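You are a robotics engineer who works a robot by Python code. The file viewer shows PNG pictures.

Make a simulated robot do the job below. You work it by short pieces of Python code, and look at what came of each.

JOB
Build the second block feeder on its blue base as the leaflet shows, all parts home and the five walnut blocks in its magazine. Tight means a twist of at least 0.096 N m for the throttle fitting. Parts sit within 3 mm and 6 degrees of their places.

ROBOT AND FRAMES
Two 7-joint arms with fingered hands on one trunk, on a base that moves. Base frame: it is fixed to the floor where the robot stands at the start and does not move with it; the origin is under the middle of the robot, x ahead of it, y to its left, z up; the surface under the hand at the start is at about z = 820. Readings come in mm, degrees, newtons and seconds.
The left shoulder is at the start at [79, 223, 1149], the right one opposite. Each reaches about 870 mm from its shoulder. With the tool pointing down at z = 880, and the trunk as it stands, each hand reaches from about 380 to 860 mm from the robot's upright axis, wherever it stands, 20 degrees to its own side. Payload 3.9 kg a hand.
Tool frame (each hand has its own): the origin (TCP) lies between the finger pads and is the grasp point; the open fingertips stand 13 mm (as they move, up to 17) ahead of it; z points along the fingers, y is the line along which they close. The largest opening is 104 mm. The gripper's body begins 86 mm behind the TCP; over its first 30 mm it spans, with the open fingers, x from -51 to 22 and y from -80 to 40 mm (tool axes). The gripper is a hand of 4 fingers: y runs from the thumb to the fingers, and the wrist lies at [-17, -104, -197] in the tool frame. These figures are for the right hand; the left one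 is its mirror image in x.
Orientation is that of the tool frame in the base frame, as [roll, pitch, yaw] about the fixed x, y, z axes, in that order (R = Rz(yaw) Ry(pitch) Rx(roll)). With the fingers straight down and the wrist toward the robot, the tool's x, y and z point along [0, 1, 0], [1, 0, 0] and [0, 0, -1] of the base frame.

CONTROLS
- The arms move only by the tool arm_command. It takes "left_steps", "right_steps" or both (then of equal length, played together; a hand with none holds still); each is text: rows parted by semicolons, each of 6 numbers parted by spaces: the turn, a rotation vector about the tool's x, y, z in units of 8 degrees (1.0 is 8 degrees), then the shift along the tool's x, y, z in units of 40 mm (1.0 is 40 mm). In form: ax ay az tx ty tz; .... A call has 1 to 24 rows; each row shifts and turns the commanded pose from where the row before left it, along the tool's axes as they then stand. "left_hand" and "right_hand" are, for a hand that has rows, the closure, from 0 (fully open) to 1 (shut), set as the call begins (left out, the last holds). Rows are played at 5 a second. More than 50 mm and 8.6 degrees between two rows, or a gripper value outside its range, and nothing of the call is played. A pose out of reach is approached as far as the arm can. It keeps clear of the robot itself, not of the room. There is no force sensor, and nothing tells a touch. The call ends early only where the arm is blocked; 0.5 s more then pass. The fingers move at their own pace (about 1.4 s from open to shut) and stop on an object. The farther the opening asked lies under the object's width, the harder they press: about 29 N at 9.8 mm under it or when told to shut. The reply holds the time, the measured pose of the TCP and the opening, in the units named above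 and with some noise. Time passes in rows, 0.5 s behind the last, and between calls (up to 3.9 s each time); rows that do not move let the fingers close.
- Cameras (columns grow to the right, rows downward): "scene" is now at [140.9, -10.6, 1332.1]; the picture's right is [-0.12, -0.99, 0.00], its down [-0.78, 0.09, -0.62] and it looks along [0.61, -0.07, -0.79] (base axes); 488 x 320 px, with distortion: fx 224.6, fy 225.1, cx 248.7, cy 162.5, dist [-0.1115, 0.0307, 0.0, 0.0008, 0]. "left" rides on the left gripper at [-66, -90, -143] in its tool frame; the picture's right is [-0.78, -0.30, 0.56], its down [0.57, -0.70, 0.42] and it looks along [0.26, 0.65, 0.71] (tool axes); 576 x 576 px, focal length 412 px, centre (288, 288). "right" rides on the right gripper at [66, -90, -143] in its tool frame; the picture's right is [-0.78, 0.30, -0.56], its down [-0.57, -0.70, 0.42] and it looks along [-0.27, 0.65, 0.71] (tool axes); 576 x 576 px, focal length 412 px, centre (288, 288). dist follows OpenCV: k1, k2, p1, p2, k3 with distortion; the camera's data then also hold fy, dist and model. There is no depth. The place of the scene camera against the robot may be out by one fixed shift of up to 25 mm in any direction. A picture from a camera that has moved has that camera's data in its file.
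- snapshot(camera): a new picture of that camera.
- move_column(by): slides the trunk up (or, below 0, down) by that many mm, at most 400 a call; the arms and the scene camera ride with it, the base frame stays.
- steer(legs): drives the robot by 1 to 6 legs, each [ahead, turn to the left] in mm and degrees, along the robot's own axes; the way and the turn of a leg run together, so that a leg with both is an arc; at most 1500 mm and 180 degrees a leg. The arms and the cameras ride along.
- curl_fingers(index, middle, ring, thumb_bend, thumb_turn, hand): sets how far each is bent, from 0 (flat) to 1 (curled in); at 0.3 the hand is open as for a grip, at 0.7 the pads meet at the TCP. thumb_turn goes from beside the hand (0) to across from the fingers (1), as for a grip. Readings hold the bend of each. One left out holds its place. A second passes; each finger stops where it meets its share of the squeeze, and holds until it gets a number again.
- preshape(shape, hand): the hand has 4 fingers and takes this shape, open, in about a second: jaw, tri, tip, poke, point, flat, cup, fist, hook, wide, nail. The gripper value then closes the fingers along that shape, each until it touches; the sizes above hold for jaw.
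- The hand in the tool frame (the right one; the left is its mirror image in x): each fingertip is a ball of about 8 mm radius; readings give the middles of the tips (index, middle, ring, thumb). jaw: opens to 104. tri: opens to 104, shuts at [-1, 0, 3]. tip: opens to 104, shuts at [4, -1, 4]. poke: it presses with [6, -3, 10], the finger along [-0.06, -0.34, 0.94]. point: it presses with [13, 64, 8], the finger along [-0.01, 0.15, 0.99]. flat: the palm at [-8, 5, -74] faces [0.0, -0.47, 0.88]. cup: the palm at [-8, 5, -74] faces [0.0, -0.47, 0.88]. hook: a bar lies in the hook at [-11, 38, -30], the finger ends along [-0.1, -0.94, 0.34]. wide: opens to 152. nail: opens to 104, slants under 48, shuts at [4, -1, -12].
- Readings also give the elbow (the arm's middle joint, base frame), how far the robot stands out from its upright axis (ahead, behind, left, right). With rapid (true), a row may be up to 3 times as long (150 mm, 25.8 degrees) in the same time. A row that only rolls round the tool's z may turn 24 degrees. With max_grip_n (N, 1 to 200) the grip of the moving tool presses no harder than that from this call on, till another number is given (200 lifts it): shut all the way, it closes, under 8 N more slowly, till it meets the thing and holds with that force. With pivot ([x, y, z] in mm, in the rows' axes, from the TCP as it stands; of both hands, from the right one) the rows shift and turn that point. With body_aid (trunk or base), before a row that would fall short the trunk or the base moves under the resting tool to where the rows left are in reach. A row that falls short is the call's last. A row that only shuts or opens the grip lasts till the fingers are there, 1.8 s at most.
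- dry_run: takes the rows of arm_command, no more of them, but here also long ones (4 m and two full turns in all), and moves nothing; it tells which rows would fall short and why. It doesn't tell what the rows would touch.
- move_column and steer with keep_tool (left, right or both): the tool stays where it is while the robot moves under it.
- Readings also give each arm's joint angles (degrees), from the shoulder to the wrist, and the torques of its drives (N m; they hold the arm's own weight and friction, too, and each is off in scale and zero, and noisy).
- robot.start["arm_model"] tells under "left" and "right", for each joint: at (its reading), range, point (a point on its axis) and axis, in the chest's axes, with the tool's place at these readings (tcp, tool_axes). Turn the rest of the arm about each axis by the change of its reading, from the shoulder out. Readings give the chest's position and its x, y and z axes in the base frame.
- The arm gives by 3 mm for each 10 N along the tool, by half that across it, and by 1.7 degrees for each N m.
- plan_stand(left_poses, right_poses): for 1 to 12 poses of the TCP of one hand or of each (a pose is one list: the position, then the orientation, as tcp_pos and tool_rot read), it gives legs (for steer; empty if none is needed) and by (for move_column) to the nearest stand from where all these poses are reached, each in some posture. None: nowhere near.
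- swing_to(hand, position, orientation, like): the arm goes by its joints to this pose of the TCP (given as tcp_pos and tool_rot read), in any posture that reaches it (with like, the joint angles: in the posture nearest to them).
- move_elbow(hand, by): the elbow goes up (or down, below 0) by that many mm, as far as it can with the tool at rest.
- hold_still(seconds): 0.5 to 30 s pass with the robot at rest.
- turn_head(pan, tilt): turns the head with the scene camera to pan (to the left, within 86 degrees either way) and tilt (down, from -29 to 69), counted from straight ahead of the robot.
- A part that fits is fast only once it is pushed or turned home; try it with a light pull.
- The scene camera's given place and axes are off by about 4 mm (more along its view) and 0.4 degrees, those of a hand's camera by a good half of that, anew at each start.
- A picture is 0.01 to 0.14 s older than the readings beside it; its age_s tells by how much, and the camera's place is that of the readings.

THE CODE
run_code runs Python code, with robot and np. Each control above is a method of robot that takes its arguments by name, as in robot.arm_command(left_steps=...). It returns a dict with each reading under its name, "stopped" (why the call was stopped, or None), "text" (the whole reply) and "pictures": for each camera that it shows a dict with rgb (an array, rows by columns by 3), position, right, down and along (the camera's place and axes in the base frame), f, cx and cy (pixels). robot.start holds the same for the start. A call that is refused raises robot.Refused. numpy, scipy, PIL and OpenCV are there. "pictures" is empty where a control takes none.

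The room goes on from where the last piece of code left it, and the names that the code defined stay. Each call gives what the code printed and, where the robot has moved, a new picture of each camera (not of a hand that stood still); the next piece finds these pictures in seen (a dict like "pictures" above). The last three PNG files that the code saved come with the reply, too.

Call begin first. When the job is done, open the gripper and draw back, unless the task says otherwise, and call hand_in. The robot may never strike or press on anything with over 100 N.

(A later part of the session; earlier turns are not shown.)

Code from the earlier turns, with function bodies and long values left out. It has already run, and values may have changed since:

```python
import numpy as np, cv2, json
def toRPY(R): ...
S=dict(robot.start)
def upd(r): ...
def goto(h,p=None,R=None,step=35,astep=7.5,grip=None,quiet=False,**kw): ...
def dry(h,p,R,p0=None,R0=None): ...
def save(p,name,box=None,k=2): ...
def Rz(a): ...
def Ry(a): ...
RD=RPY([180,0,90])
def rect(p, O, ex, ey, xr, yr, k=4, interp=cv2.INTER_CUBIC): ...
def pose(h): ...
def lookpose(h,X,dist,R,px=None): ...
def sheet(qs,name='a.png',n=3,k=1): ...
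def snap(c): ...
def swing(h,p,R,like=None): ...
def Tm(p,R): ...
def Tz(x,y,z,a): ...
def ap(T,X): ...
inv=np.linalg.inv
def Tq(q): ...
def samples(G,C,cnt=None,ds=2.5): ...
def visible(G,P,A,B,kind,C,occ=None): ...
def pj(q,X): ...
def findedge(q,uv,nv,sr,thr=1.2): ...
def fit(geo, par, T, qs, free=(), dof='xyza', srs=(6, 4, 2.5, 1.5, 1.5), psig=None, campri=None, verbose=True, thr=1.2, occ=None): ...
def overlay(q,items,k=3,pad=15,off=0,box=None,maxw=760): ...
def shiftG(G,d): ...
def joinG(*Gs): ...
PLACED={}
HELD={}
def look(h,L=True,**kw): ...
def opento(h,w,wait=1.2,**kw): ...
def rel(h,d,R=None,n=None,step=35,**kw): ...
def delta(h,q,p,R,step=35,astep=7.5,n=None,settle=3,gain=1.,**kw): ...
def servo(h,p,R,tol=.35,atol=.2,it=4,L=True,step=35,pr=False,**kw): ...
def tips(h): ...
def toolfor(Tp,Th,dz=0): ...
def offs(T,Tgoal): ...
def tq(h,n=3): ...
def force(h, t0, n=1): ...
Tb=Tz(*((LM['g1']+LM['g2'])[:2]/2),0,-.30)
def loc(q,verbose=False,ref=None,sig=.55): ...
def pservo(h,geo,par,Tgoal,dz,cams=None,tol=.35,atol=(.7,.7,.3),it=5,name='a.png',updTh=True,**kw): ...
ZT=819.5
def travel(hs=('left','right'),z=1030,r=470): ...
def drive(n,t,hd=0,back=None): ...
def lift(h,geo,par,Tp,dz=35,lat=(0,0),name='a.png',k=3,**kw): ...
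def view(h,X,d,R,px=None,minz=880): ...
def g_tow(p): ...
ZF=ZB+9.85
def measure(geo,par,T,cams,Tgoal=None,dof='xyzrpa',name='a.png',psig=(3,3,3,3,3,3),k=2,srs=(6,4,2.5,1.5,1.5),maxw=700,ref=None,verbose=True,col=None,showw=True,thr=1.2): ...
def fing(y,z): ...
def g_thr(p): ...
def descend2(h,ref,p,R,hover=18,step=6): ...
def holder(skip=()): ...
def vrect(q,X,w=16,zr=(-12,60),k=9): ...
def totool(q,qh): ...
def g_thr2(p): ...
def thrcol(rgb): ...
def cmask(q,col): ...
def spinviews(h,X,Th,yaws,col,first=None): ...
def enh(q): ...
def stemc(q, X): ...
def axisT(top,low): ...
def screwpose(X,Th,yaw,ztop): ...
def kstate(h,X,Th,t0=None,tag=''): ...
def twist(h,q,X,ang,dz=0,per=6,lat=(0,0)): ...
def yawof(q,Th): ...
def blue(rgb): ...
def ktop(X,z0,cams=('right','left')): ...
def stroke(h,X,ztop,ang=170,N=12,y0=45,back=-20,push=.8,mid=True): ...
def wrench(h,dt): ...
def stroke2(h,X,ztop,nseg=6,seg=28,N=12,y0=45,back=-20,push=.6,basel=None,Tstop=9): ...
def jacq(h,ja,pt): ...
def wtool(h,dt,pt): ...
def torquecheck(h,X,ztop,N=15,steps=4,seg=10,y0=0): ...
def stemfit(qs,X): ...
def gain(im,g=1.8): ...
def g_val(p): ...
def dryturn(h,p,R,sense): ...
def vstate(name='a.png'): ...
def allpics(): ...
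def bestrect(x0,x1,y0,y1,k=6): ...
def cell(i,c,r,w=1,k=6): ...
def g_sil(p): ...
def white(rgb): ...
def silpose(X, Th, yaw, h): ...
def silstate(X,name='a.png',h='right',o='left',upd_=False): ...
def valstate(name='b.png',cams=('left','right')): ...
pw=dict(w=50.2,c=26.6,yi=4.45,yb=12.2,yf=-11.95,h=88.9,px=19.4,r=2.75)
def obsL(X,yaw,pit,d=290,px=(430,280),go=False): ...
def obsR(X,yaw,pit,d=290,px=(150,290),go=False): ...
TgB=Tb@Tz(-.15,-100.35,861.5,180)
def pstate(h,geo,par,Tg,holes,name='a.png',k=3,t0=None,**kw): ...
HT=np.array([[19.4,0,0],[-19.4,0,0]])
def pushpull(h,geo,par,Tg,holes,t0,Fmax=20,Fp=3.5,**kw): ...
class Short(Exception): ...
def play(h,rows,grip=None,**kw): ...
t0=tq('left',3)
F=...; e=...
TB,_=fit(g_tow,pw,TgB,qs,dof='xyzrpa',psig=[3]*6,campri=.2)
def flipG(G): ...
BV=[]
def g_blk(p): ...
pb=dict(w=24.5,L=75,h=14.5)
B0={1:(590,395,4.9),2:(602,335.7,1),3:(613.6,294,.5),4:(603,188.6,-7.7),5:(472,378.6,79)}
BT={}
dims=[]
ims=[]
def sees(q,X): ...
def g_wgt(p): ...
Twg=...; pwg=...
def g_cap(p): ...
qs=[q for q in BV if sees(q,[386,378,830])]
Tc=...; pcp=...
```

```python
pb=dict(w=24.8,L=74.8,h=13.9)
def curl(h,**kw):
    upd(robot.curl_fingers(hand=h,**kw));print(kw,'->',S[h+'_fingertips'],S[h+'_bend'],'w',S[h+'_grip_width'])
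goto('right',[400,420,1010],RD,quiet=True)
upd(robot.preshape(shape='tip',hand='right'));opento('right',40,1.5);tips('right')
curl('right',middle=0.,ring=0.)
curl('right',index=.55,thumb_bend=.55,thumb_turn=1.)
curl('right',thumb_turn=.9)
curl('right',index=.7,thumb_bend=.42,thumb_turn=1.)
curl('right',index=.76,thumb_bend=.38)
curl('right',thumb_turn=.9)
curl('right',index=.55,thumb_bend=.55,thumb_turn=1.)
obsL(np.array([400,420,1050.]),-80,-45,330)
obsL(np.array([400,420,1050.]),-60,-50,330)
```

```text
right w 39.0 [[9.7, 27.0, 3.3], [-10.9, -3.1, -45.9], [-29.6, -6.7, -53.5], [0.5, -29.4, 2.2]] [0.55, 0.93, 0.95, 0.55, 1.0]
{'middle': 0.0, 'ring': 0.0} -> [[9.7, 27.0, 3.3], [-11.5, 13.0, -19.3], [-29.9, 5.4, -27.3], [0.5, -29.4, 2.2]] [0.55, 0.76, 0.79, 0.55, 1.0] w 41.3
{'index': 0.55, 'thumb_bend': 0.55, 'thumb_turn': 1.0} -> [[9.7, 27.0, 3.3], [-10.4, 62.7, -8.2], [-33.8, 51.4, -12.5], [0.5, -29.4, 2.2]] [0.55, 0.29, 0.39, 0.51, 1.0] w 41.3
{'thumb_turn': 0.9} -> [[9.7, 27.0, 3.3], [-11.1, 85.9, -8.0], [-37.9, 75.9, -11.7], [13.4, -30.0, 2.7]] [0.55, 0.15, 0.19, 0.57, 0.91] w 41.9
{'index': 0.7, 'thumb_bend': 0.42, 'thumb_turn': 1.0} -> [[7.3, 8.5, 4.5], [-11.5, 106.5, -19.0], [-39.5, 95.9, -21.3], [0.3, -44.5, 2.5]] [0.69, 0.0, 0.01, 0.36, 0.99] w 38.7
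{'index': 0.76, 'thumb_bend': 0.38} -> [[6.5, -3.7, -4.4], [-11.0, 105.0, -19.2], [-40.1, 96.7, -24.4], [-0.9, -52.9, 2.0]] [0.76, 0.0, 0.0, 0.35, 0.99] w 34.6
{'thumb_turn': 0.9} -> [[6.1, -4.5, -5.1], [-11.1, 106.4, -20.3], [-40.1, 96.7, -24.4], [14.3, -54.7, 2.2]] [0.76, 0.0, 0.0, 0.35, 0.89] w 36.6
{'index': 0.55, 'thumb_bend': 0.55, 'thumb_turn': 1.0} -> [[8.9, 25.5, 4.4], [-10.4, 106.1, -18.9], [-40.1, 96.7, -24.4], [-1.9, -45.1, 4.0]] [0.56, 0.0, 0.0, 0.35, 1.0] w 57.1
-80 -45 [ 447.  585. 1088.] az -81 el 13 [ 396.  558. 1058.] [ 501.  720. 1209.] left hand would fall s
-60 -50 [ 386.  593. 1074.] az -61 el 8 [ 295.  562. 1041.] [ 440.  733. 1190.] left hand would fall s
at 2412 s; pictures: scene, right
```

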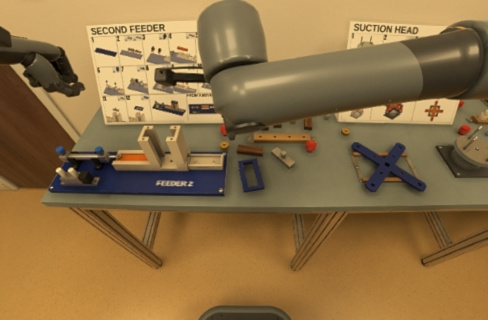

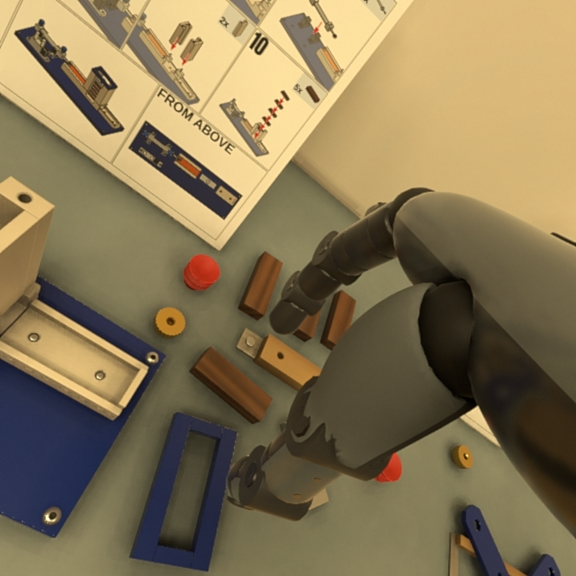

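```python
curl('right',thumb_bend=.55,thumb_turn=.93);upd(robot.hold_still(seconds=1));tips('right')
goto('right',[400,380,1010],RD,quiet=True)
R=Rz(-75)@Ry(-48)@RD;p=lookpose('left',np.array([410,380,1060.]),360,R,(430,280));print(p,dry('left',p,R)[:300])
try:
    r=swing('left',p,R,like=[90,50,-90,110,60,-50,0]);print(S['left_joint angles'],pose('left')[0])
except robot.Refused as e: print(e)
```

```text
{'thumb_bend': 0.55, 'thumb_turn': 0.93} -> [[8.9, 26.5, 4.1], [-10.4, 106.1, -18.9], [-40.1, 96.7, -24.4], [8.9, -45.7, 5.4]] [0.55, 0.0, 0.0, 0.35, 0.94] w 57.5
right w 58.2 [[8.9, 26.5, 4.1], [-10.4, 106.1, -18.9], [-40.1, 96.7, -24.4], [8.3, -47.3, 5.0]] [0.55, 0.0, 0.0, 0.35, 0.94]
[ 434.5  578.7 1095.2] left hand would fall short: row 5, 6 (row 5: joint 5 at its end (1 is at the shoulder); short by 22.0 mm and 12.0 degrees; another posture of the arm reaches the last pose; with body_aid the robot looks for a place from which the rows are in reach)
left fingertips at the last pose, as now bent (base
[34.6, 89.2, -43.3, 103.5, 1.9, 51.1, 80.3] [ 434.3  579.9 1095.8]
at 2417 s; pictures: scene, right, left
```

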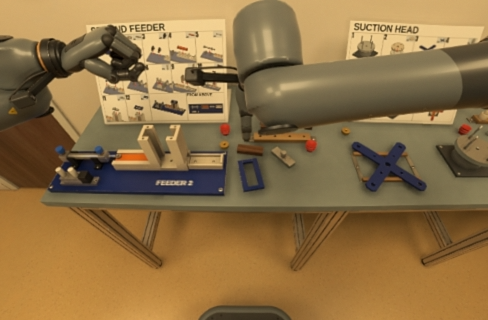

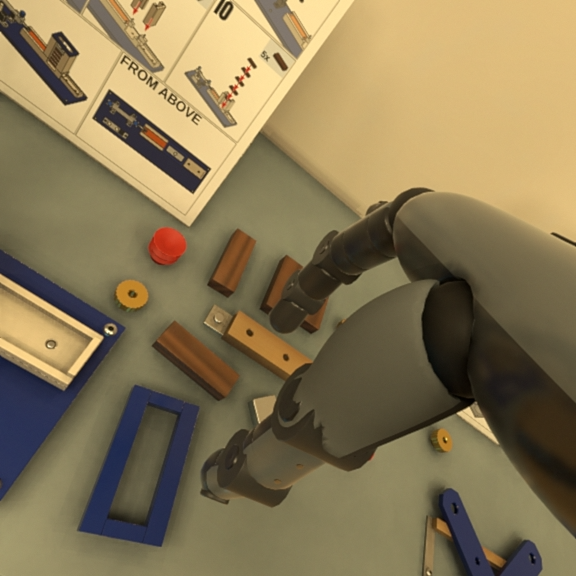

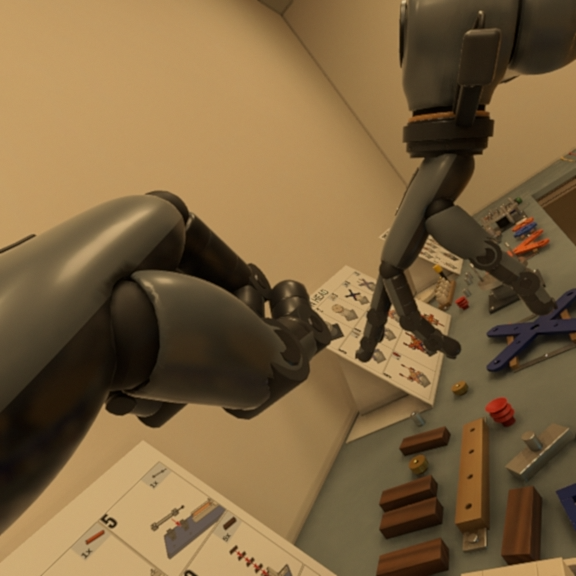

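```python
curl('right',thumb_bend=.56);upd(robot.hold_still(seconds=1));tips('right')
curl('right',thumb_bend=.6);upd(robot.hold_still(seconds=1));tips('right')
def toolview(h,o,plane,x0=0,k=4):
    qh=snap(h);qo=snap(o);T=Tq(qh);R=T[:3,:3]
    if plane=='yz': im=rect(qo,ap(T,[x0,0,0]),R[:,1],-R[:,2],(-100,120),(-20,140),k).copy();xr=(-100,120)
    else: im=rect(qo,ap(T,[0,x0,0]),R[:,0],-R[:,2],(-80,60),(-20,140),k).copy();xr=(-80,60)
    im=(255*(im/255.)**.6).astype(np.uint8)
    for x in range(xr[0],xr[1]+1,20):
        u=int((x-xr[0])*k);cv2.putText(im,str(x),(u-8,im.shape[0]-4),0,.4,(0,255,255))
        for z in range(-20,141,20): cv2.circle(im,(u,int((140-z)*k)),1,(0,255,255),-1)
    for z in range(-20,141,20): cv2.putText(im,str(-z),(2,int((140-z)*k)+4),0,.4,(0,255,255))
    print('cam in tool',ap(inv(T),qo['position']).round());return im
goto('right',[400,380,1050],Rz(15)@RD,quiet=True);a=toolview('right','left','yz',5)
goto('right',[400,380,1050],Rz(100)@RD,quiet=True);b=toolview('right','left','xz',20)
sheet([a,b],'a.png',n=2)
```

```text
{'thumb_bend': 0.56} -> [[8.9, 26.5, 4.1], [-10.6, 106.7, -20.3], [-40.1, 96.7, -24.4], [7.5, -44.7, 4.0]] [0.55, 0.0, 0.0, 0.35, 0.94] w 56.7
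right w 56.8 [[8.9, 26.5, 4.1], [-11.5, 107.0, -21.3], [-40.1, 96.7, -24.4], [7.5, -44.7, 4.0]] [0.55, 0.0, 0.0, 0.35, 0.94]
{'thumb_bend': 0.6} -> [[8.9, 26.5, 4.1], [-11.5, 107.0, -21.3], [-40.1, 96.7, -24.4], [7.7, -39.9, 6.3]] [0.55, 0.0, 0.0, 0.35, 0.94] w 51.9
right w 53.0 [[8.9, 26.5, 4.1], [-10.7, 108.1, -21.9], [-40.1, 96.7, -24.4], [7.1, -41.3, 4.9]] [0.55, 0.0, 0.0, 0.35, 0.94]
cam in tool [352.  18. -73.]
cam in tool [ 16. 354. -75.]
at 2425 s; pictures: scene, right, a.png
```

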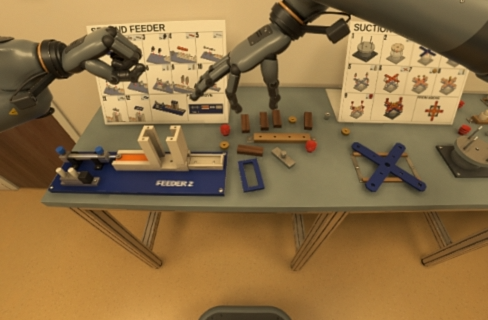

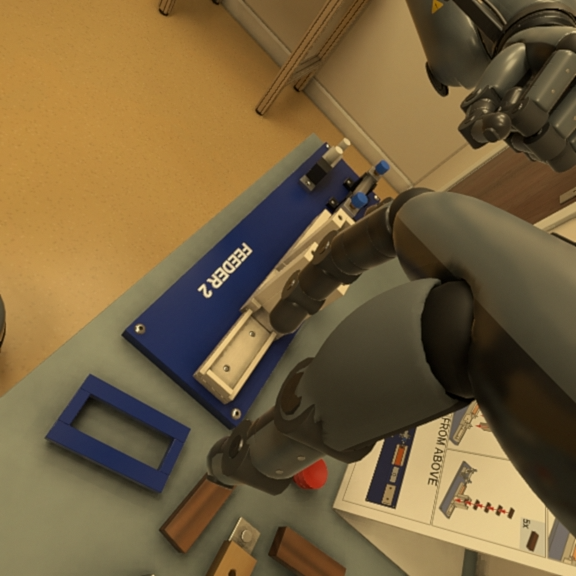

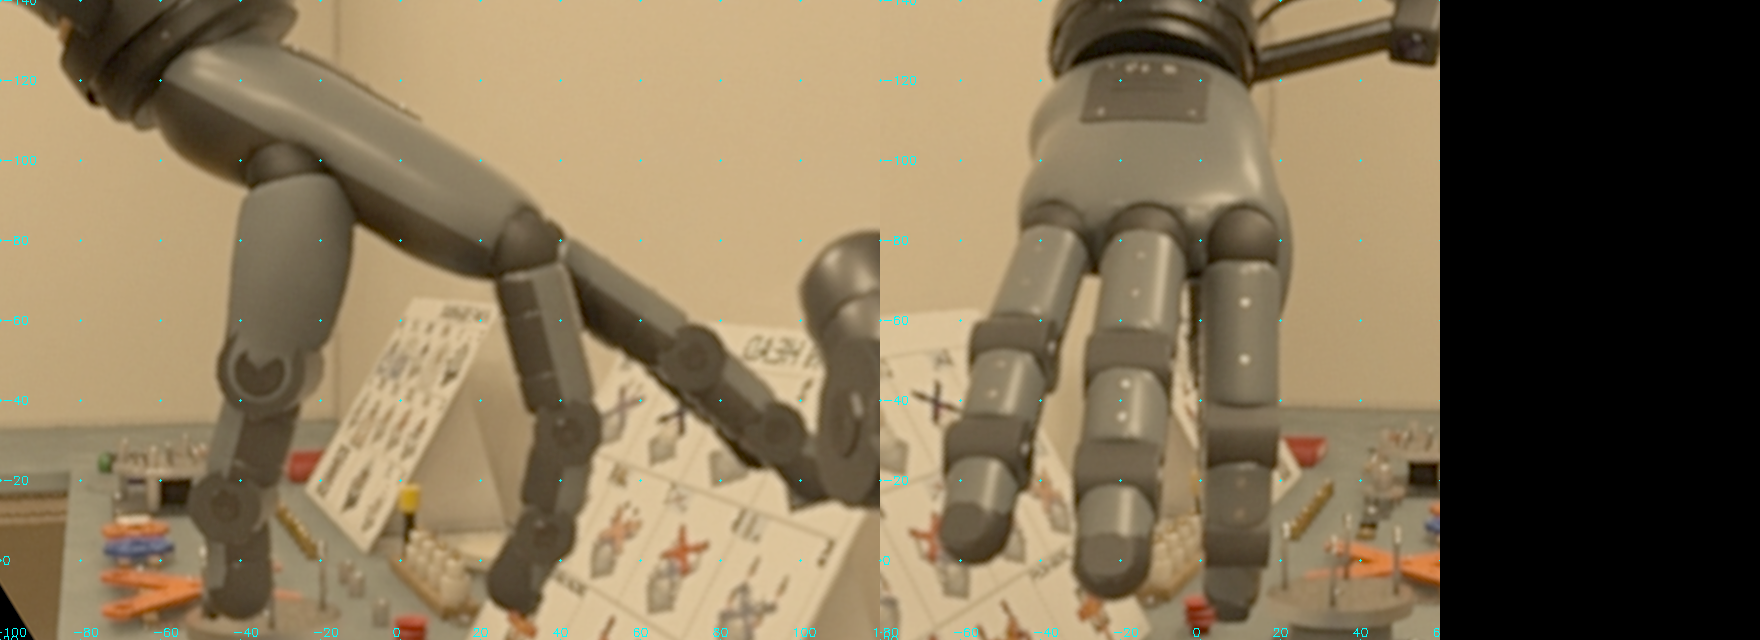

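```python
goto('right',[400,380,1050],Rz(15)@RD,quiet=True)
for v in (.65,.7,.75,.6,.5):
    curl('right',thumb_bend=v)
upd(robot.preshape(shape='tip',hand='right'));opento('right',40,2);tips('right')
curl('right',middle=0.,ring=0.);upd(robot.hold_still(seconds=3));tips('right')
curl('right',thumb_turn=.94)
curl('right',index=.62,thumb_bend=.62)
curl('right',index=.68,thumb_bend=.68)
curl('right',index=.55,thumb_bend=.55)
```

```text
{'thumb_bend': 0.65} -> [[8.9, 26.5, 4.1], [-10.9, 107.1, -20.0], [-40.1, 96.7, -24.4], [7.1, -31.5, 7.6]] [0.55, 0.0, 0.0, 0.35, 0.95] w 43.3
{'thumb_bend': 0.7} -> [[8.9, 26.5, 4.1], [-10.9, 107.1, -20.0], [-40.1, 96.7, -24.4], [6.5, -22.0, 6.7]] [0.55, 0.0, 0.0, 0.79, 0.96] w 34.3
{'thumb_bend': 0.75} -> [[8.9, 26.5, 4.1], [-10.9, 107.1, -20.0], [-40.1, 96.7, -24.4], [8.1, -15.9, 6.1]] [0.55, 0.0, 0.0, 0.8, 0.96] w 28.4
{'thumb_bend': 0.6} -> [[8.9, 26.5, 4.1], [-10.9, 107.1, -20.0], [-40.1, 96.7, -24.4], [7.5, -40.2, 5.1]] [0.55, 0.0, 0.0, 0.35, 0.94] w 51.5
{'thumb_bend': 0.5} -> [[8.9, 26.5, 4.1], [-10.9, 107.1, -20.0], [-40.1, 96.7, -24.4], [9.0, -50.7, 3.2]] [0.55, 0.0, 0.0, 0.35, 0.93] w 62.5
right w 39.0 [[8.8, 26.6, 3.4], [-10.9, -2.3, -46.4], [-30.4, -6.5, -53.9], [0.5, -30.0, 3.1]] [0.55, 0.93, 0.95, 0.56, 1.0]
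{'middle': 0.0, 'ring': 0.0} -> [[8.8, 26.6, 3.4], [-10.4, 11.2, -18.9], [-30.0, 5.1, -28.1], [0.5, -30.0, 3.1]] [0.55, 0.76, 0.79, 0.55, 1.0] w 41.9
right w 41.9 [[8.8, 26.6, 3.4], [-11.5, 92.7, -10.4], [-37.8, 80.8, -13.5], [0.5, -30.0, 3.1]] [0.55, 0.1, 0.14, 0.56, 1.0]
{'thumb_turn': 0.94} -> [[8.8, 26.6, 3.4], [-10.8, 104.7, -18.9], [-38.4, 96.2, -22.7], [8.0, -30.3, 2.8]] [0.55, 0.0, 0.01, 0.43, 0.95] w 42.1
{'index': 0.62, 'thumb_bend': 0.62} -> [[7.6, 17.3, 3.6], [-11.6, 105.4, -19.6], [-39.6, 97.2, -23.8], [8.8, -19.0, 3.5]] [0.62, 0.0, 0.0, 0.46, 0.96] w 21.9
{'index': 0.68, 'thumb_bend': 0.68} -> [[8.6, 10.3, 4.2], [-11.6, 105.4, -19.6], [-39.6, 97.2, -23.8], [7.7, -12.0, 2.7]] [0.67, 0.0, 0.0, 0.69, 0.96] w 7.6
{'index': 0.55, 'thumb_bend': 0.55} -> [[9.2, 27.2, 3.8], [-11.6, 105.4, -19.6], [-39.6, 97.2, -23.8], [7.3, -30.4, 3.1]] [0.55, 0.0, 0.0, 0.39, 0.95] w 42.0
at 2448 s; pictures: scene, right
```

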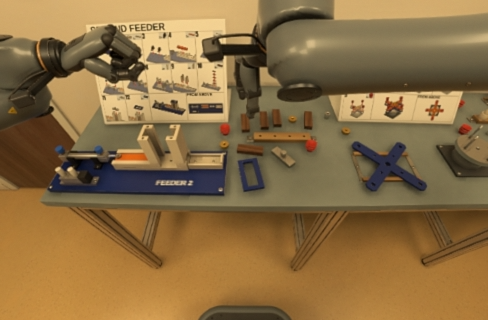

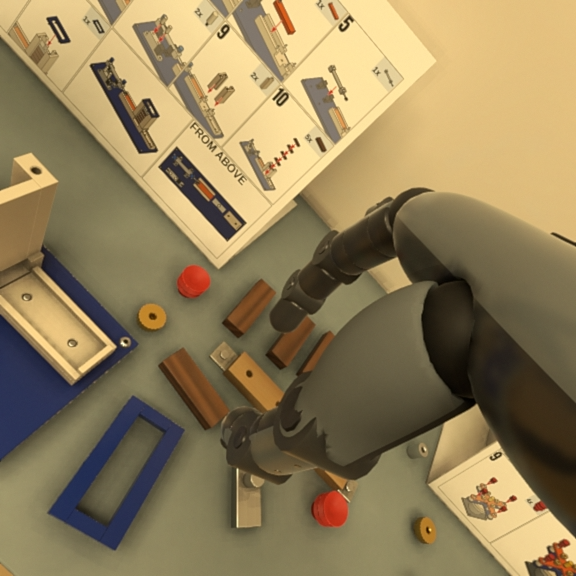

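```python
r=swing('left',[360,720,1060],Rz(-30)@Ry(-15)@RD,like=[70,60,-70,115,60,-50,40]);print(S['left_joint angles'])
XM=np.array([420,594,950.]);MV=[]
keep={k:PLACED.pop(k) for k in ('towA','towB')}
def occl(q):
    # blank the towers in the mask used for locating the camera
    m=q['mask'].copy();P=np.array([[x,y,z] for x in(-27,27) for y in(-115,-18) for z in(861,953)],float)
    hull=cv2.convexHull(pj(q,ap(Tb,P)).astype(np.int32));mm=m.copy();cv2.fillConvexPoly(mm,hull,0);q['mask']=mm;loc(q);q['mask']=m;return q
try:
    for yaw,pit,d in [(-30,-10,290),(-70,-10,290),(-45,-28,290)]:
        obsL(XM,yaw,pit,d,go=True);MV.append(occl(look('left',L=False)))
    goto('right',[400,480,1050],Rz(15)@RD,quiet=True);MV.append(occl(look('right',L=False)))
finally: PLACED.update(keep)
def g_two(p):
    A=shiftG(g_tow(pw),[p['xa'],p['ya'],0]);B=shiftG(flipG(g_tow(pw)),[p['xb'],p['yb'],0]);return joinG(A,B)
T2,p2=fit(g_two,dict(xa=.1,ya=-32.4,xb=-.2,yb=-99.8),Tb@Tz(0,0,861.75,0),MV,free=('xa','ya','xb','yb'),dof='z',campri=.15)
sheet([overlay(q,[(g_two(p2),T2)],k=3,maxw=600,off=o) for q,o in zip(MV,fit.off)],'a.png',n=2)
```

```text
[54.4, 135.9, -70.9, 128.3, -18.2, 26.2, 118.9]
-30 -10 [ 390.  697. 1040.] az -31 el 48 [ 311.  652. 1041.] [ 449.  778. 1174.] every row is in reach

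left at [ 391.   695.9 1041.4] err [ 1.4 -1.   1.5] ang 0.5 w 0.0
-70 -10 [ 463.  692. 1040.] az -71 el 48 [ 410.  645. 1041.] [ 524.  779. 1174.] every row is in reach

left at [ 462.6  692.7 1039.3] err [-0.3  0.3 -0.6] ang 0.2 w 0.0
-45 -28 [ 400.  718. 1011.] az -46 el 30 [305. 675. 996.] [ 459.  830. 1145.] every row is in reach

left at [ 399.2  718.5 1010. ] err [-1.2  0.3 -1.4] ang 0.1 w 0.0
fit n [452, 463, 452, 430] inl 0.80 med 0.24 pos [420.08, 659.82, 861.89] rpy [0.0, 0.0, -0.3] sd [0.13] {'xa': 0.05, 'ya': -32.37, 'xb': -0.34, 'yb': -99.87} off 0.1
at 2455 s; pictures: scene, right, left, a.png
```

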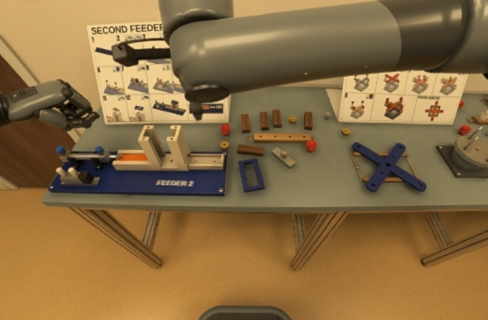

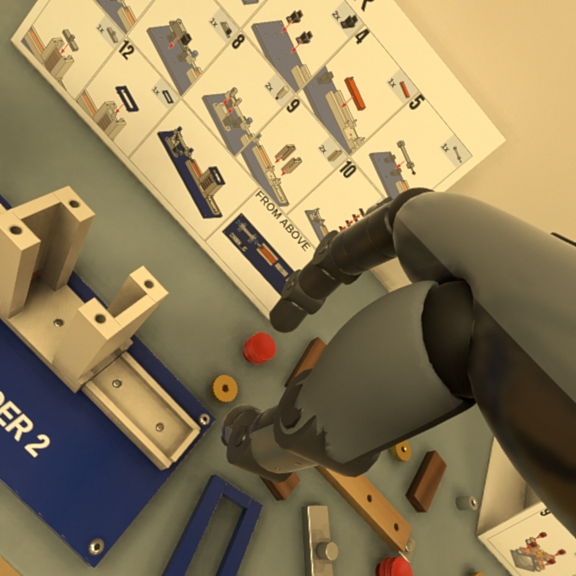

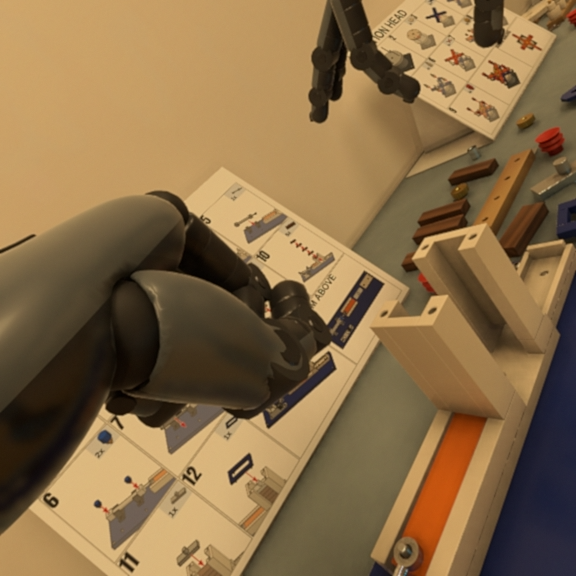

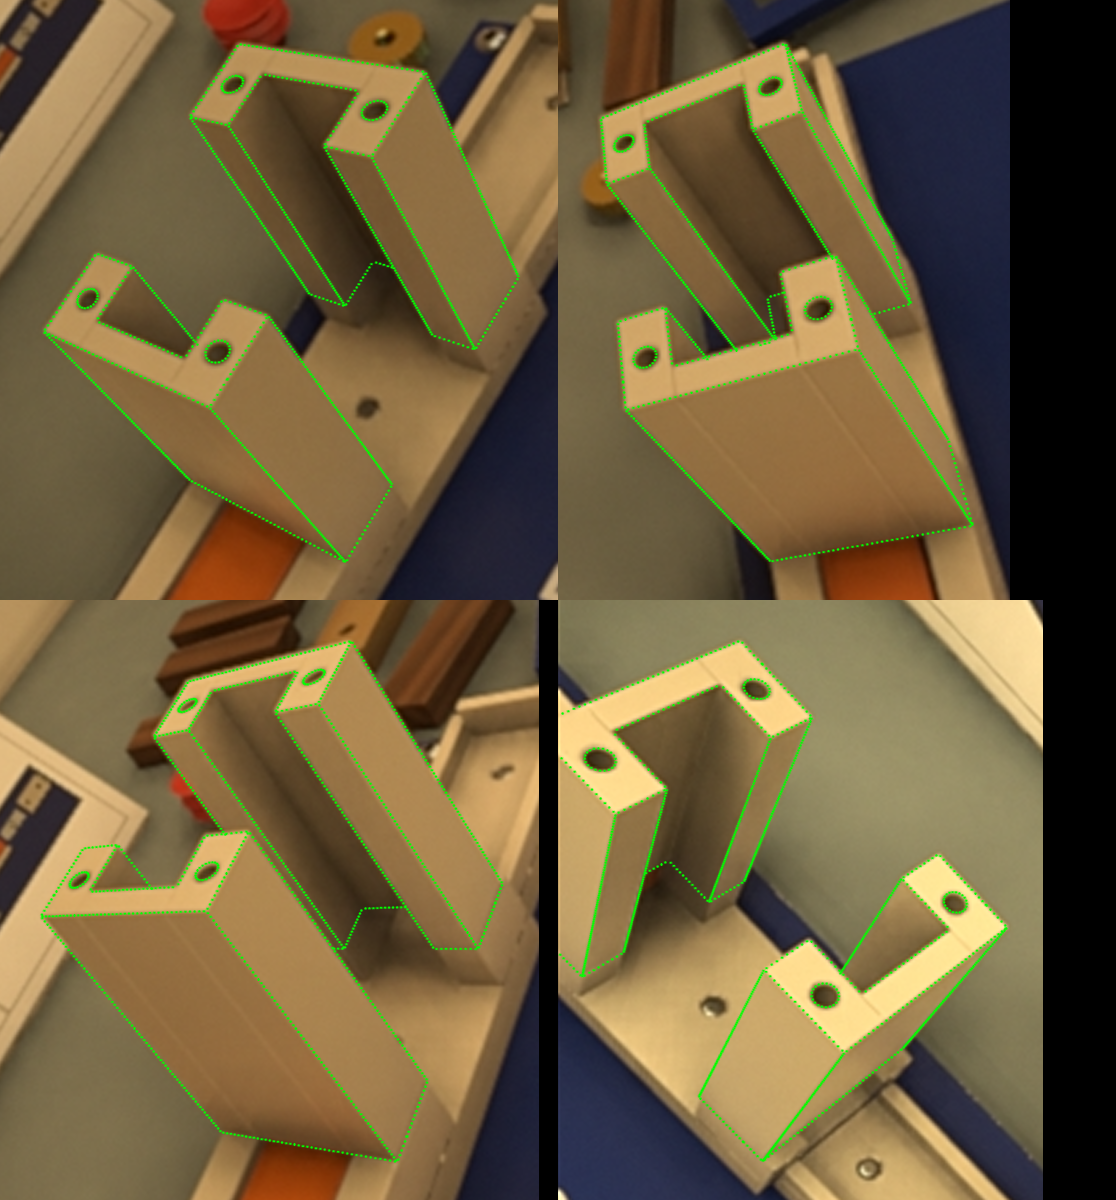

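```python
PLACED['towA']=shiftG(g_tow(pw),[p2['xa'],p2['ya'],861.85]);PLACED['towB']=shiftG(flipG(g_tow(pw)),[p2['xb'],p2['yb'],861.85])
TgM=Tb@Tz(-.15,-66.12,ZF,-.25)
obsL(np.array([420,594,945.]),-38,-36,330,go=True);pLo,RLo=pose('left')
PC=np.array([8.3,-1.2,3.5])
def blocksref(skip=()):
    return None
def hoverblk(k,yaw,op=.57):
    T=BT[k];yb=toRPY(T[:3,:3])[2];yb+=180*np.round((yaw-yb)/180)
    BT[k]=T=Tz(T[0,3],T[1,3],T[2,3],yb)
    R=Rz(yb)@RD;p=ap(T,[0,0,10.3])-R@PC
    p0,R0=pose('right')
    if p0[2]<990: goto('right',[p0[0],p0[1],1000],quiet=True)
    goto('right',[p[0],p[1],max(p0[2],1000)],R,quiet=True)
    print(dry('right',p,R)[:60])
    curl('right',index=op,thumb_bend=op)
    goto('right',p+[0,0,30],R,quiet=True)
    q=look('right',ref=(g_blk(pb),T),sig=.8);print(q['d'],q['tcp']-p)
    save(overlay(q,[(g_blk(pb),T)],k=2,box=(50,150,500,576)),'a.png',k=1);return p,R
p,R=hoverblk(5,0)
```

```text
-38 -36 [ 351.  743. 1007.] az -39 el 22 [240. 703. 984.] [ 404.  856. 1136.] every row is in reach

left at [ 351.7  742.6 1008.7] err [ 1.1 -0.3  2. ] ang 0.0 w 0.0
every row is in reach
right fingertips at the last pose, as 
{'index': 0.57, 'thumb_bend': 0.57} -> [[8.9, 25.5, 4.1], [-11.6, 105.4, -19.6], [-39.6, 97.2, -23.8], [8.1, -29.3, 4.6]] [0.56, 0.0, 0.0, 0.38, 0.95] w 40.1
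[0.1 0.4 0.1] [-0.3  2.1 30.3]
at 2460 s; pictures: scene, right, left, a.png
```

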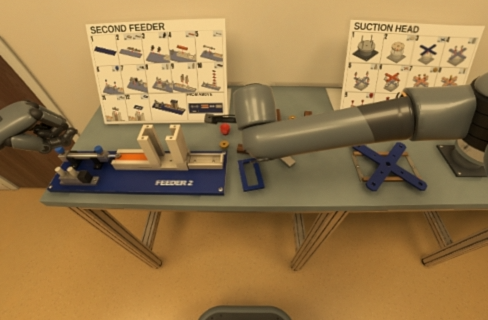

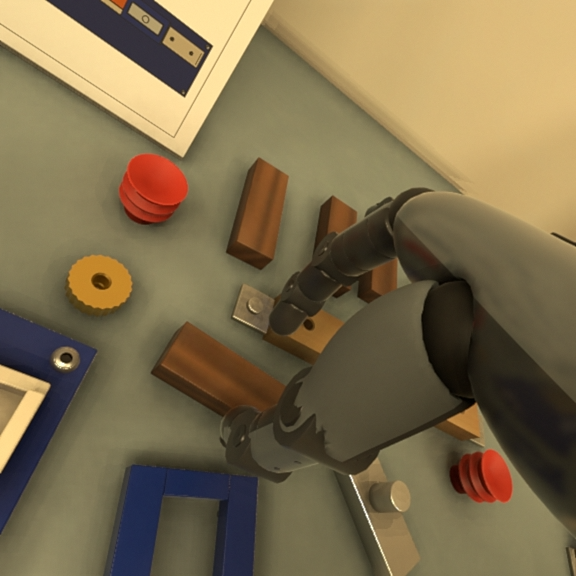

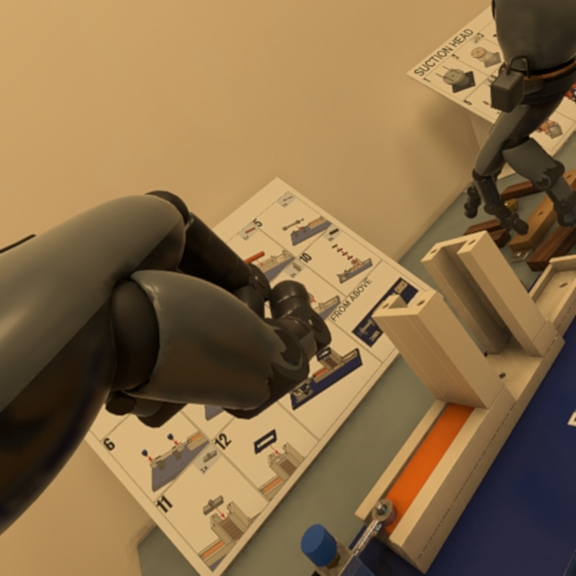

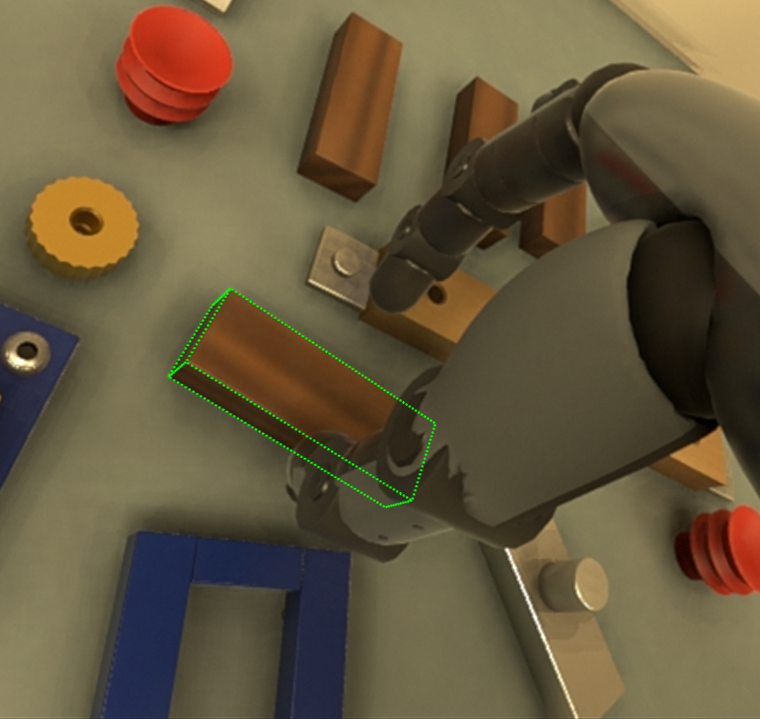

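```python
def pickblk(k,p,R,N=14,geo=g_blk,par=None,T=None,cl=.72):
    par=par or pb;T=BT[k] if T is None else T;ref=(geo(par),T)
    q=servo('right',p+[0,0,16],R,tol=.5,atol=.5,it=3,step=10,ref=ref,sig=.7)
    t0=tq('right',2);delta('right',q,p+[0,0,2],R,step=5,max_grip_n=N);q=look('right',ref=ref,sig=.7);F=force('right',t0,2);print(' at',(q['tcp']-p).round(1),F)
    if F[2]<-3: raise Exception('touch')
    delta('right',q,p,R,step=2,gain=.85);q=look('right',ref=ref,sig=.7);F=force('right',t0,2);print(' at',(q['tcp']-p).round(1),F)
    if F[2]<-2: rel('right',[0,0,1.5]);print(force('right',t0,2))
    curl('right',index=cl,thumb_bend=cl);upd(robot.hold_still(seconds=.8));tips('right')
    Th=lift('right',geo,par,T,dz=30,k=3);print(toRPY(RD@Th[:3,:3]).round(1));return Th
Th=pickblk(5,p,R)
```

```text
servo end 1 [473.8, 370.1, 849.9] [0.31, -0.44, -0.11] [0.16, -0.26, 0.01]
 at [ 0.8 -0.8  2. ] [-0.3 -0.  -0. ]
 at [-0.4  0.5  0.3] [-0.3 -0.3  0. ]
{'index': 0.72, 'thumb_bend': 0.72} -> [[9.3, 24.6, 6.3], [-11.6, 105.4, -19.6], [-39.6, 97.2, -23.8], [7.3, -12.3, 3.5]] [0.55, 0.0, 0.0, 0.39, 0.97] w 21.6
right w 21.5 [[9.1, 26.4, 5.3], [-11.6, 105.4, -19.6], [-39.6, 97.2, -23.8], [8.0, -11.3, 4.2]] [0.54, 0.0, 0.0, 0.78, 0.97]
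 moved by grip [-1.8  0.9 -0.3] [ 1.6 -0.1  0.3]
fit n [31] inl 0.42 med 0.69 pos [470.37, 380.38, 848.64] rpy [-0.19, -0.42, -10.0] sd [1.65, 0.61, 2.45, 0.93, 3.71, 0.95] {} 
 in hand [9.21, -2.85, 15.97] change [-0.07, 0.19, -0.03] [-1.71, -0.54, -1.56]
right w 21.6 [[9.1, 26.4, 5.3], [-11.6, 105.4, -19.6], [-39.6, 97.2, -23.8], [8.1, -10.5, 3.8]] [0.54, 0.0, 0.0, 0.78, 0.97]
[-0.3 -0.7 -1.2]
at 2468 s; pictures: scene, right, a.png
```

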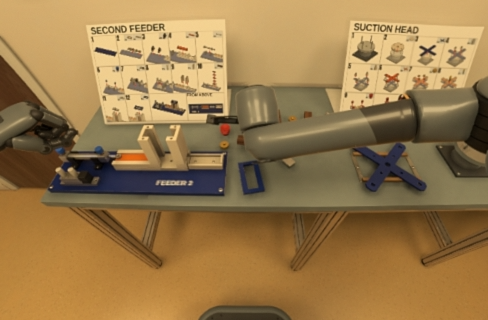

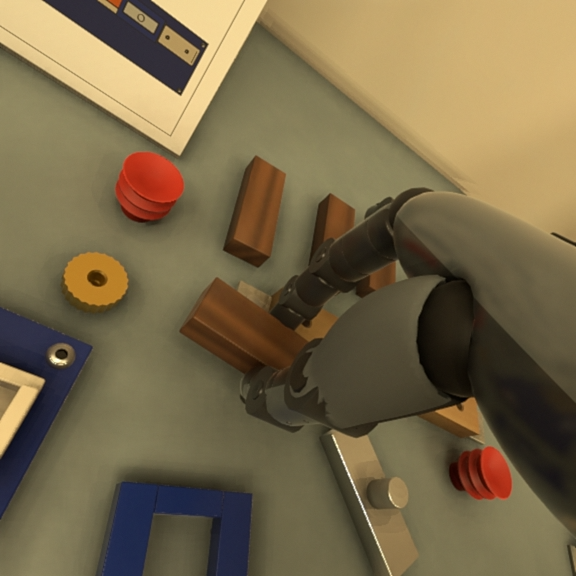

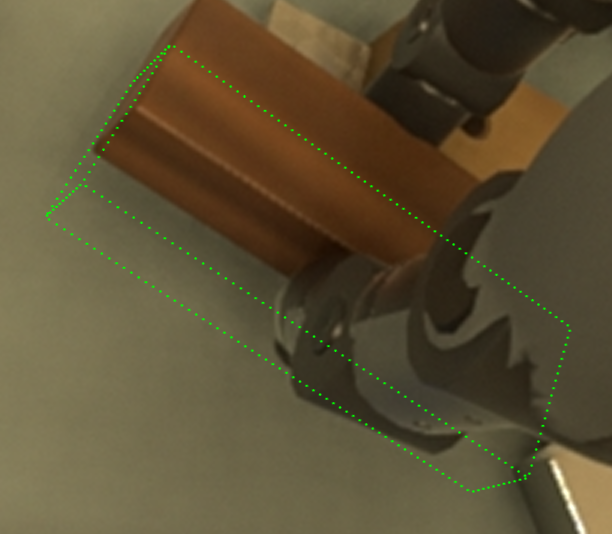

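```python
q=look('right',L=False);best=None
for y in (4,7,10):
  for rl in (-25,-12,0,12,25):
    Th0=Tm([8.5,y,8],RD.T@Ry(rl))@Tz(0,0,-7,0)
    T,_=fit(g_blk,pb,Tq(q)@Th0,[q],dof='xyzrpa',psig=(3,3,3,6,12,5),srs=(9,6,4,2.5,1.5,1.5),verbose=False)
    G=g_blk(pb);C=ap(inv(T),q['position']);P,D,A,B,kind,cnt=samples(G,C);ok=visible(G,P,A,B,kind,C,None);W=ap(T,P);uv=pj(q,W);d=pj(q,W+.1*D@T[:3,:3].T)-uv;ln=np.linalg.norm(d,axis=1)
    ok&=q['mask'][np.clip(uv[:,1],0,575).astype(int),np.clip(uv[:,0],0,575).astype(int)]>0
    f,g,mag=findedge(q,uv[ok],(np.c_[d[:,1],-d[:,0]]/ln[:,None])[ok],2,1.2);sc=(g&(abs(f)<.6)).sum()
    if best is None or sc>best[0]: best=(sc,T)
T=best[1];Th=inv(Tq(q))@T;print(best[0],Th[:3,3],toRPY(RD@Th[:3,:3]))
save(overlay(q,[(g_blk(pb),T)],k=4,maxw=800),'a.png',k=1)
```

```text
59 [ 9.1  8.6 15.1] [-0.8  4.2 -0.5]
at 2468 s; pictures: a.png
```

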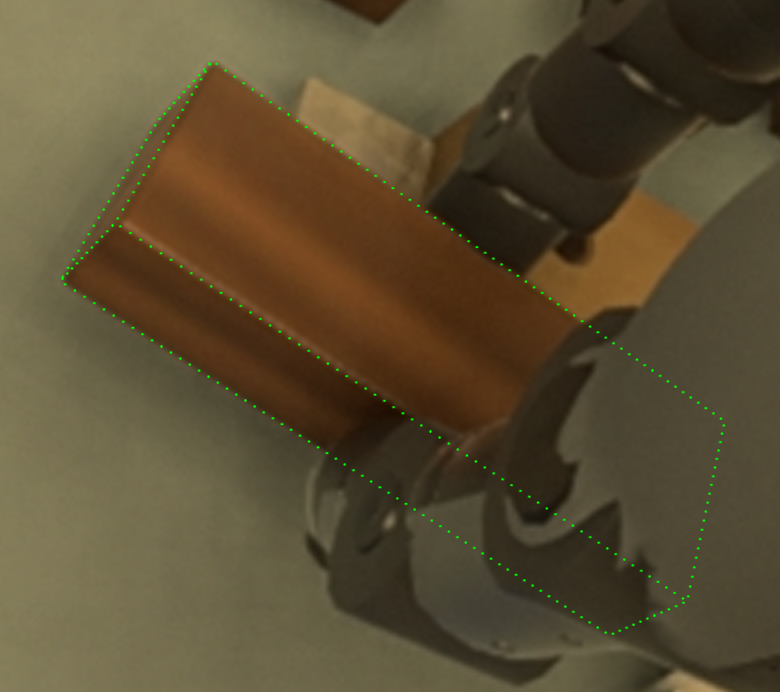

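```python
HELD['right']=(g_blk(pb),Th)
ZTOP=951.55
def Tblk(z): return Tb@Tz(-.15,-66.12,z,-.25)
rel('right',[0,0,135],step=25)
p,R=toolfor(Tblk(ZTOP+25),HELD['right'][1]);print(p,toRPY(R@RD.T))
goto('right',[p[0],p[1],1000],R,step=25);goto('right',p,R,step=10);tips('right')
def brown(rgb):
    f=rgb.astype(float)+3;return (f[...,1]/f[...,0]<.64)&(f[...,0]>25)&(f[...,0]<175)&(f[...,1]/f[...,0]>.38)
T,qs=measure(g_blk,pb,Tq(snap('right'))@HELD['right'][1],['right','left'],Tblk(ZTOP),name='a.png',k=4,col=brown)
```

```text
[409.9 584.5 990.8] [ 0.8 -4.2 -0.1]
right at [408.2 582.  998.5] err [-1.6 -2.5 -1.5] ang 0.3 w 21.5
right at [409.4 586.  992.6] err [-0.5  1.6  1.8] ang 0.4 w 21.5
right w 21.5 [[9.1, 26.4, 5.3], [-11.6, 105.4, -19.6], [-39.6, 97.2, -23.8], [6.9, -9.7, 3.7]] [0.54, 0.0, 0.0, 0.79, 0.97]
fit n [49, 86] inl 0.85 med 0.17 pos [419.65, 594.98, 976.5] rpy [0.7, 0.13, 0.71] sd [0.33, 0.24, 0.26, 0.24, 0.32, 0.35] {} off 0.1
 off goal [0.05, 1.28, 24.95] [0.7, 0.14, 1.26] cam shifts [[0.2, -0.6, -1.6], [0.9, 0.3, -0.6]]
at 2473 s; pictures: scene, right, a.png
```

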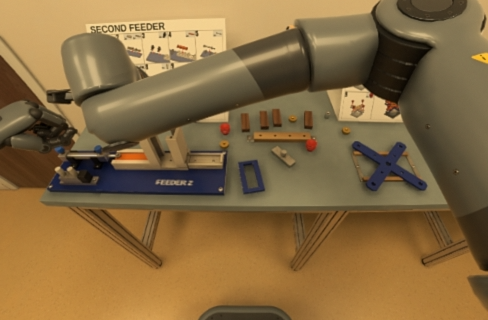

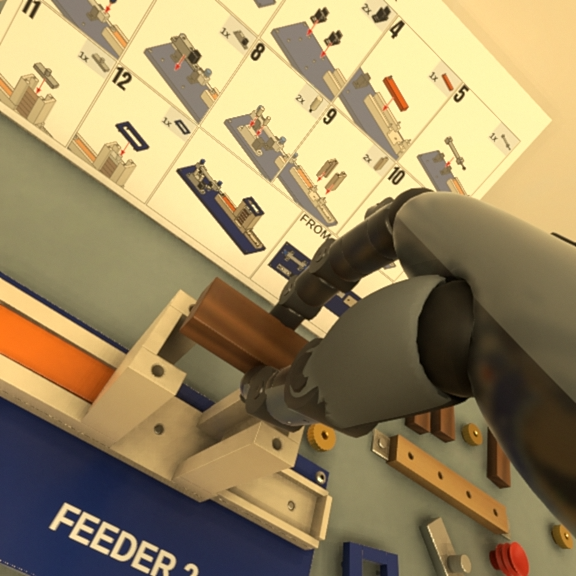

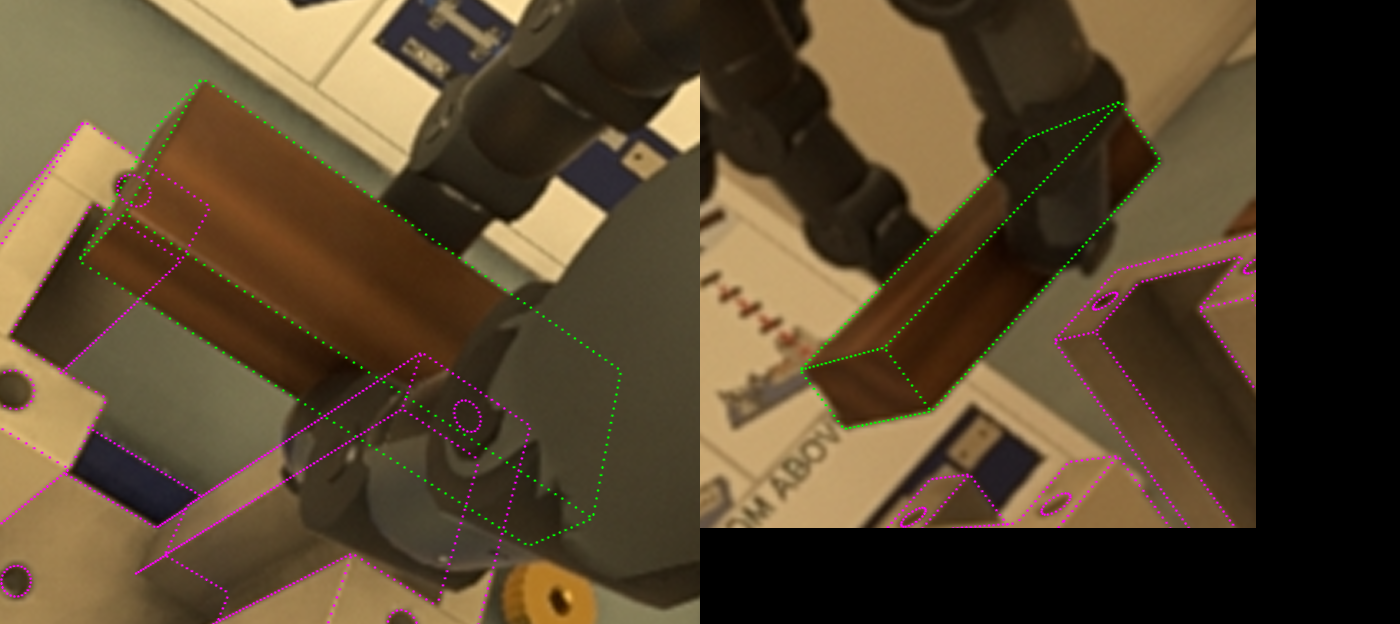

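```python
HB=np.array([[0,37.4,0],[0,-37.4,0]])
def enter(geo,par,col,zs=-8,**kw):
    Tg=Tblk(ZTOP)
    T,qs=pservo('right',geo,par,Tg,4.5,it=5,name=None,atol=(1.,1.2,.45),tol=.35,col=col,**kw)
    t0=tq('right',3);T,e,a,F=pstate('right',geo,par,Tg,HB,t0=t0,col=col,k=4,**kw)
    for i in range(12):
        lat=-.4*e[:2]*(abs(e[:2])>.15)
        rel('right',[lat[0],lat[1],-1.5 if e[2]>-2 else -3],step=2);T,e,a,F=pstate('right',geo,par,Tg,HB,t0=t0,col=col,k=4,**kw)
        if F[2]<-1.8 or abs(a[0])>2.2 or e[2]<zs: break
    return T,e,a,F,t0
T,e,a,F,t0=enter(g_blk,pb,brown)
```

```text
part 0 [0.04, 1.26, 20.47] [0.65, 0.15, 1.24]
 part 1 [-0.07, 0.35, -0.07] [-0.5, 0.08, -1.07]
 part 2 [0.48, 0.23, 0.3] [0.18, 0.1, 0.22]
 part 3 [-0.81, 1.42, 0.3] [-0.78, 0.21, -1.06]
 part 4 [-0.04, -1.13, 0.28] [-0.53, 0.22, 0.22]
 part 5 [0.09, 0.16, 0.03] [-0.27, 0.13, 0.57]
e [0.2, 0.2, 4.5] a [-0.1, 0.4, 0.6] holes [[-0.2, 0.2, 4.4], [0.6, 0.2, 4.6]] F [-0.3, 0.1, -0.0] inh 14.8
e [0.2, 0.2, 4.5] a [-0.2, 0.1, 0.6] holes [[-0.2, 0.2, 4.3], [0.7, 0.2, 4.6]] F [0.0, 0.2, -0.2] inh 14.8
e [0.6, 1.1, 1.7] a [-0.9, 0.4, -0.4] holes [[0.9, 1.1, 1.1], [0.3, 1.1, 2.3]] F [-0.1, 0.1, 0.1] inh 15.2
e [-0.2, 1.0, 0.5] a [0.2, 0.1, 0.4] holes [[-0.5, 1.0, 0.6], [0.0, 1.0, 0.4]] F [-0.1, 0.3, -0.1] inh 15.2
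e [-0.6, -0.1, -0.4] a [-0.2, 0.4, 0.3] holes [[-0.8, -0.1, -0.5], [-0.4, -0.1, -0.2]] F [-0.0, 0.3, -0.1] inh 14.6
e [0.0, 0.6, -2.0] a [-0.7, 0.2, -0.2] holes [[0.2, 0.6, -2.5], [-0.1, 0.6, -1.5]] F [-0.2, 0.3, -0.2] inh 15.1
e [0.2, 0.4, -3.6] a [-0.6, 0.1, -0.2] holes [[0.3, 0.4, -4.0], [0.0, 0.4, -3.2]] F [0.2, 0.4, -0.4] inh 15.1
e [0.4, 0.2, -6.8] a [0.8, -0.3, 0.7] holes [[-0.1, 0.2, -6.3], [0.9, 0.2, -7.3]] F [-0.1, 0.2, 0.2] inh 14.9
e [0.7, -1.4, -9.8] a [-0.5, 0.2, 0.4] holes [[0.5, -1.4, -10.1], [1.0, -1.4, -9.4]] F [-0.2, 0.2, -0.1] inh 15.2
at 2487 s; pictures: scene, right, a.png
```

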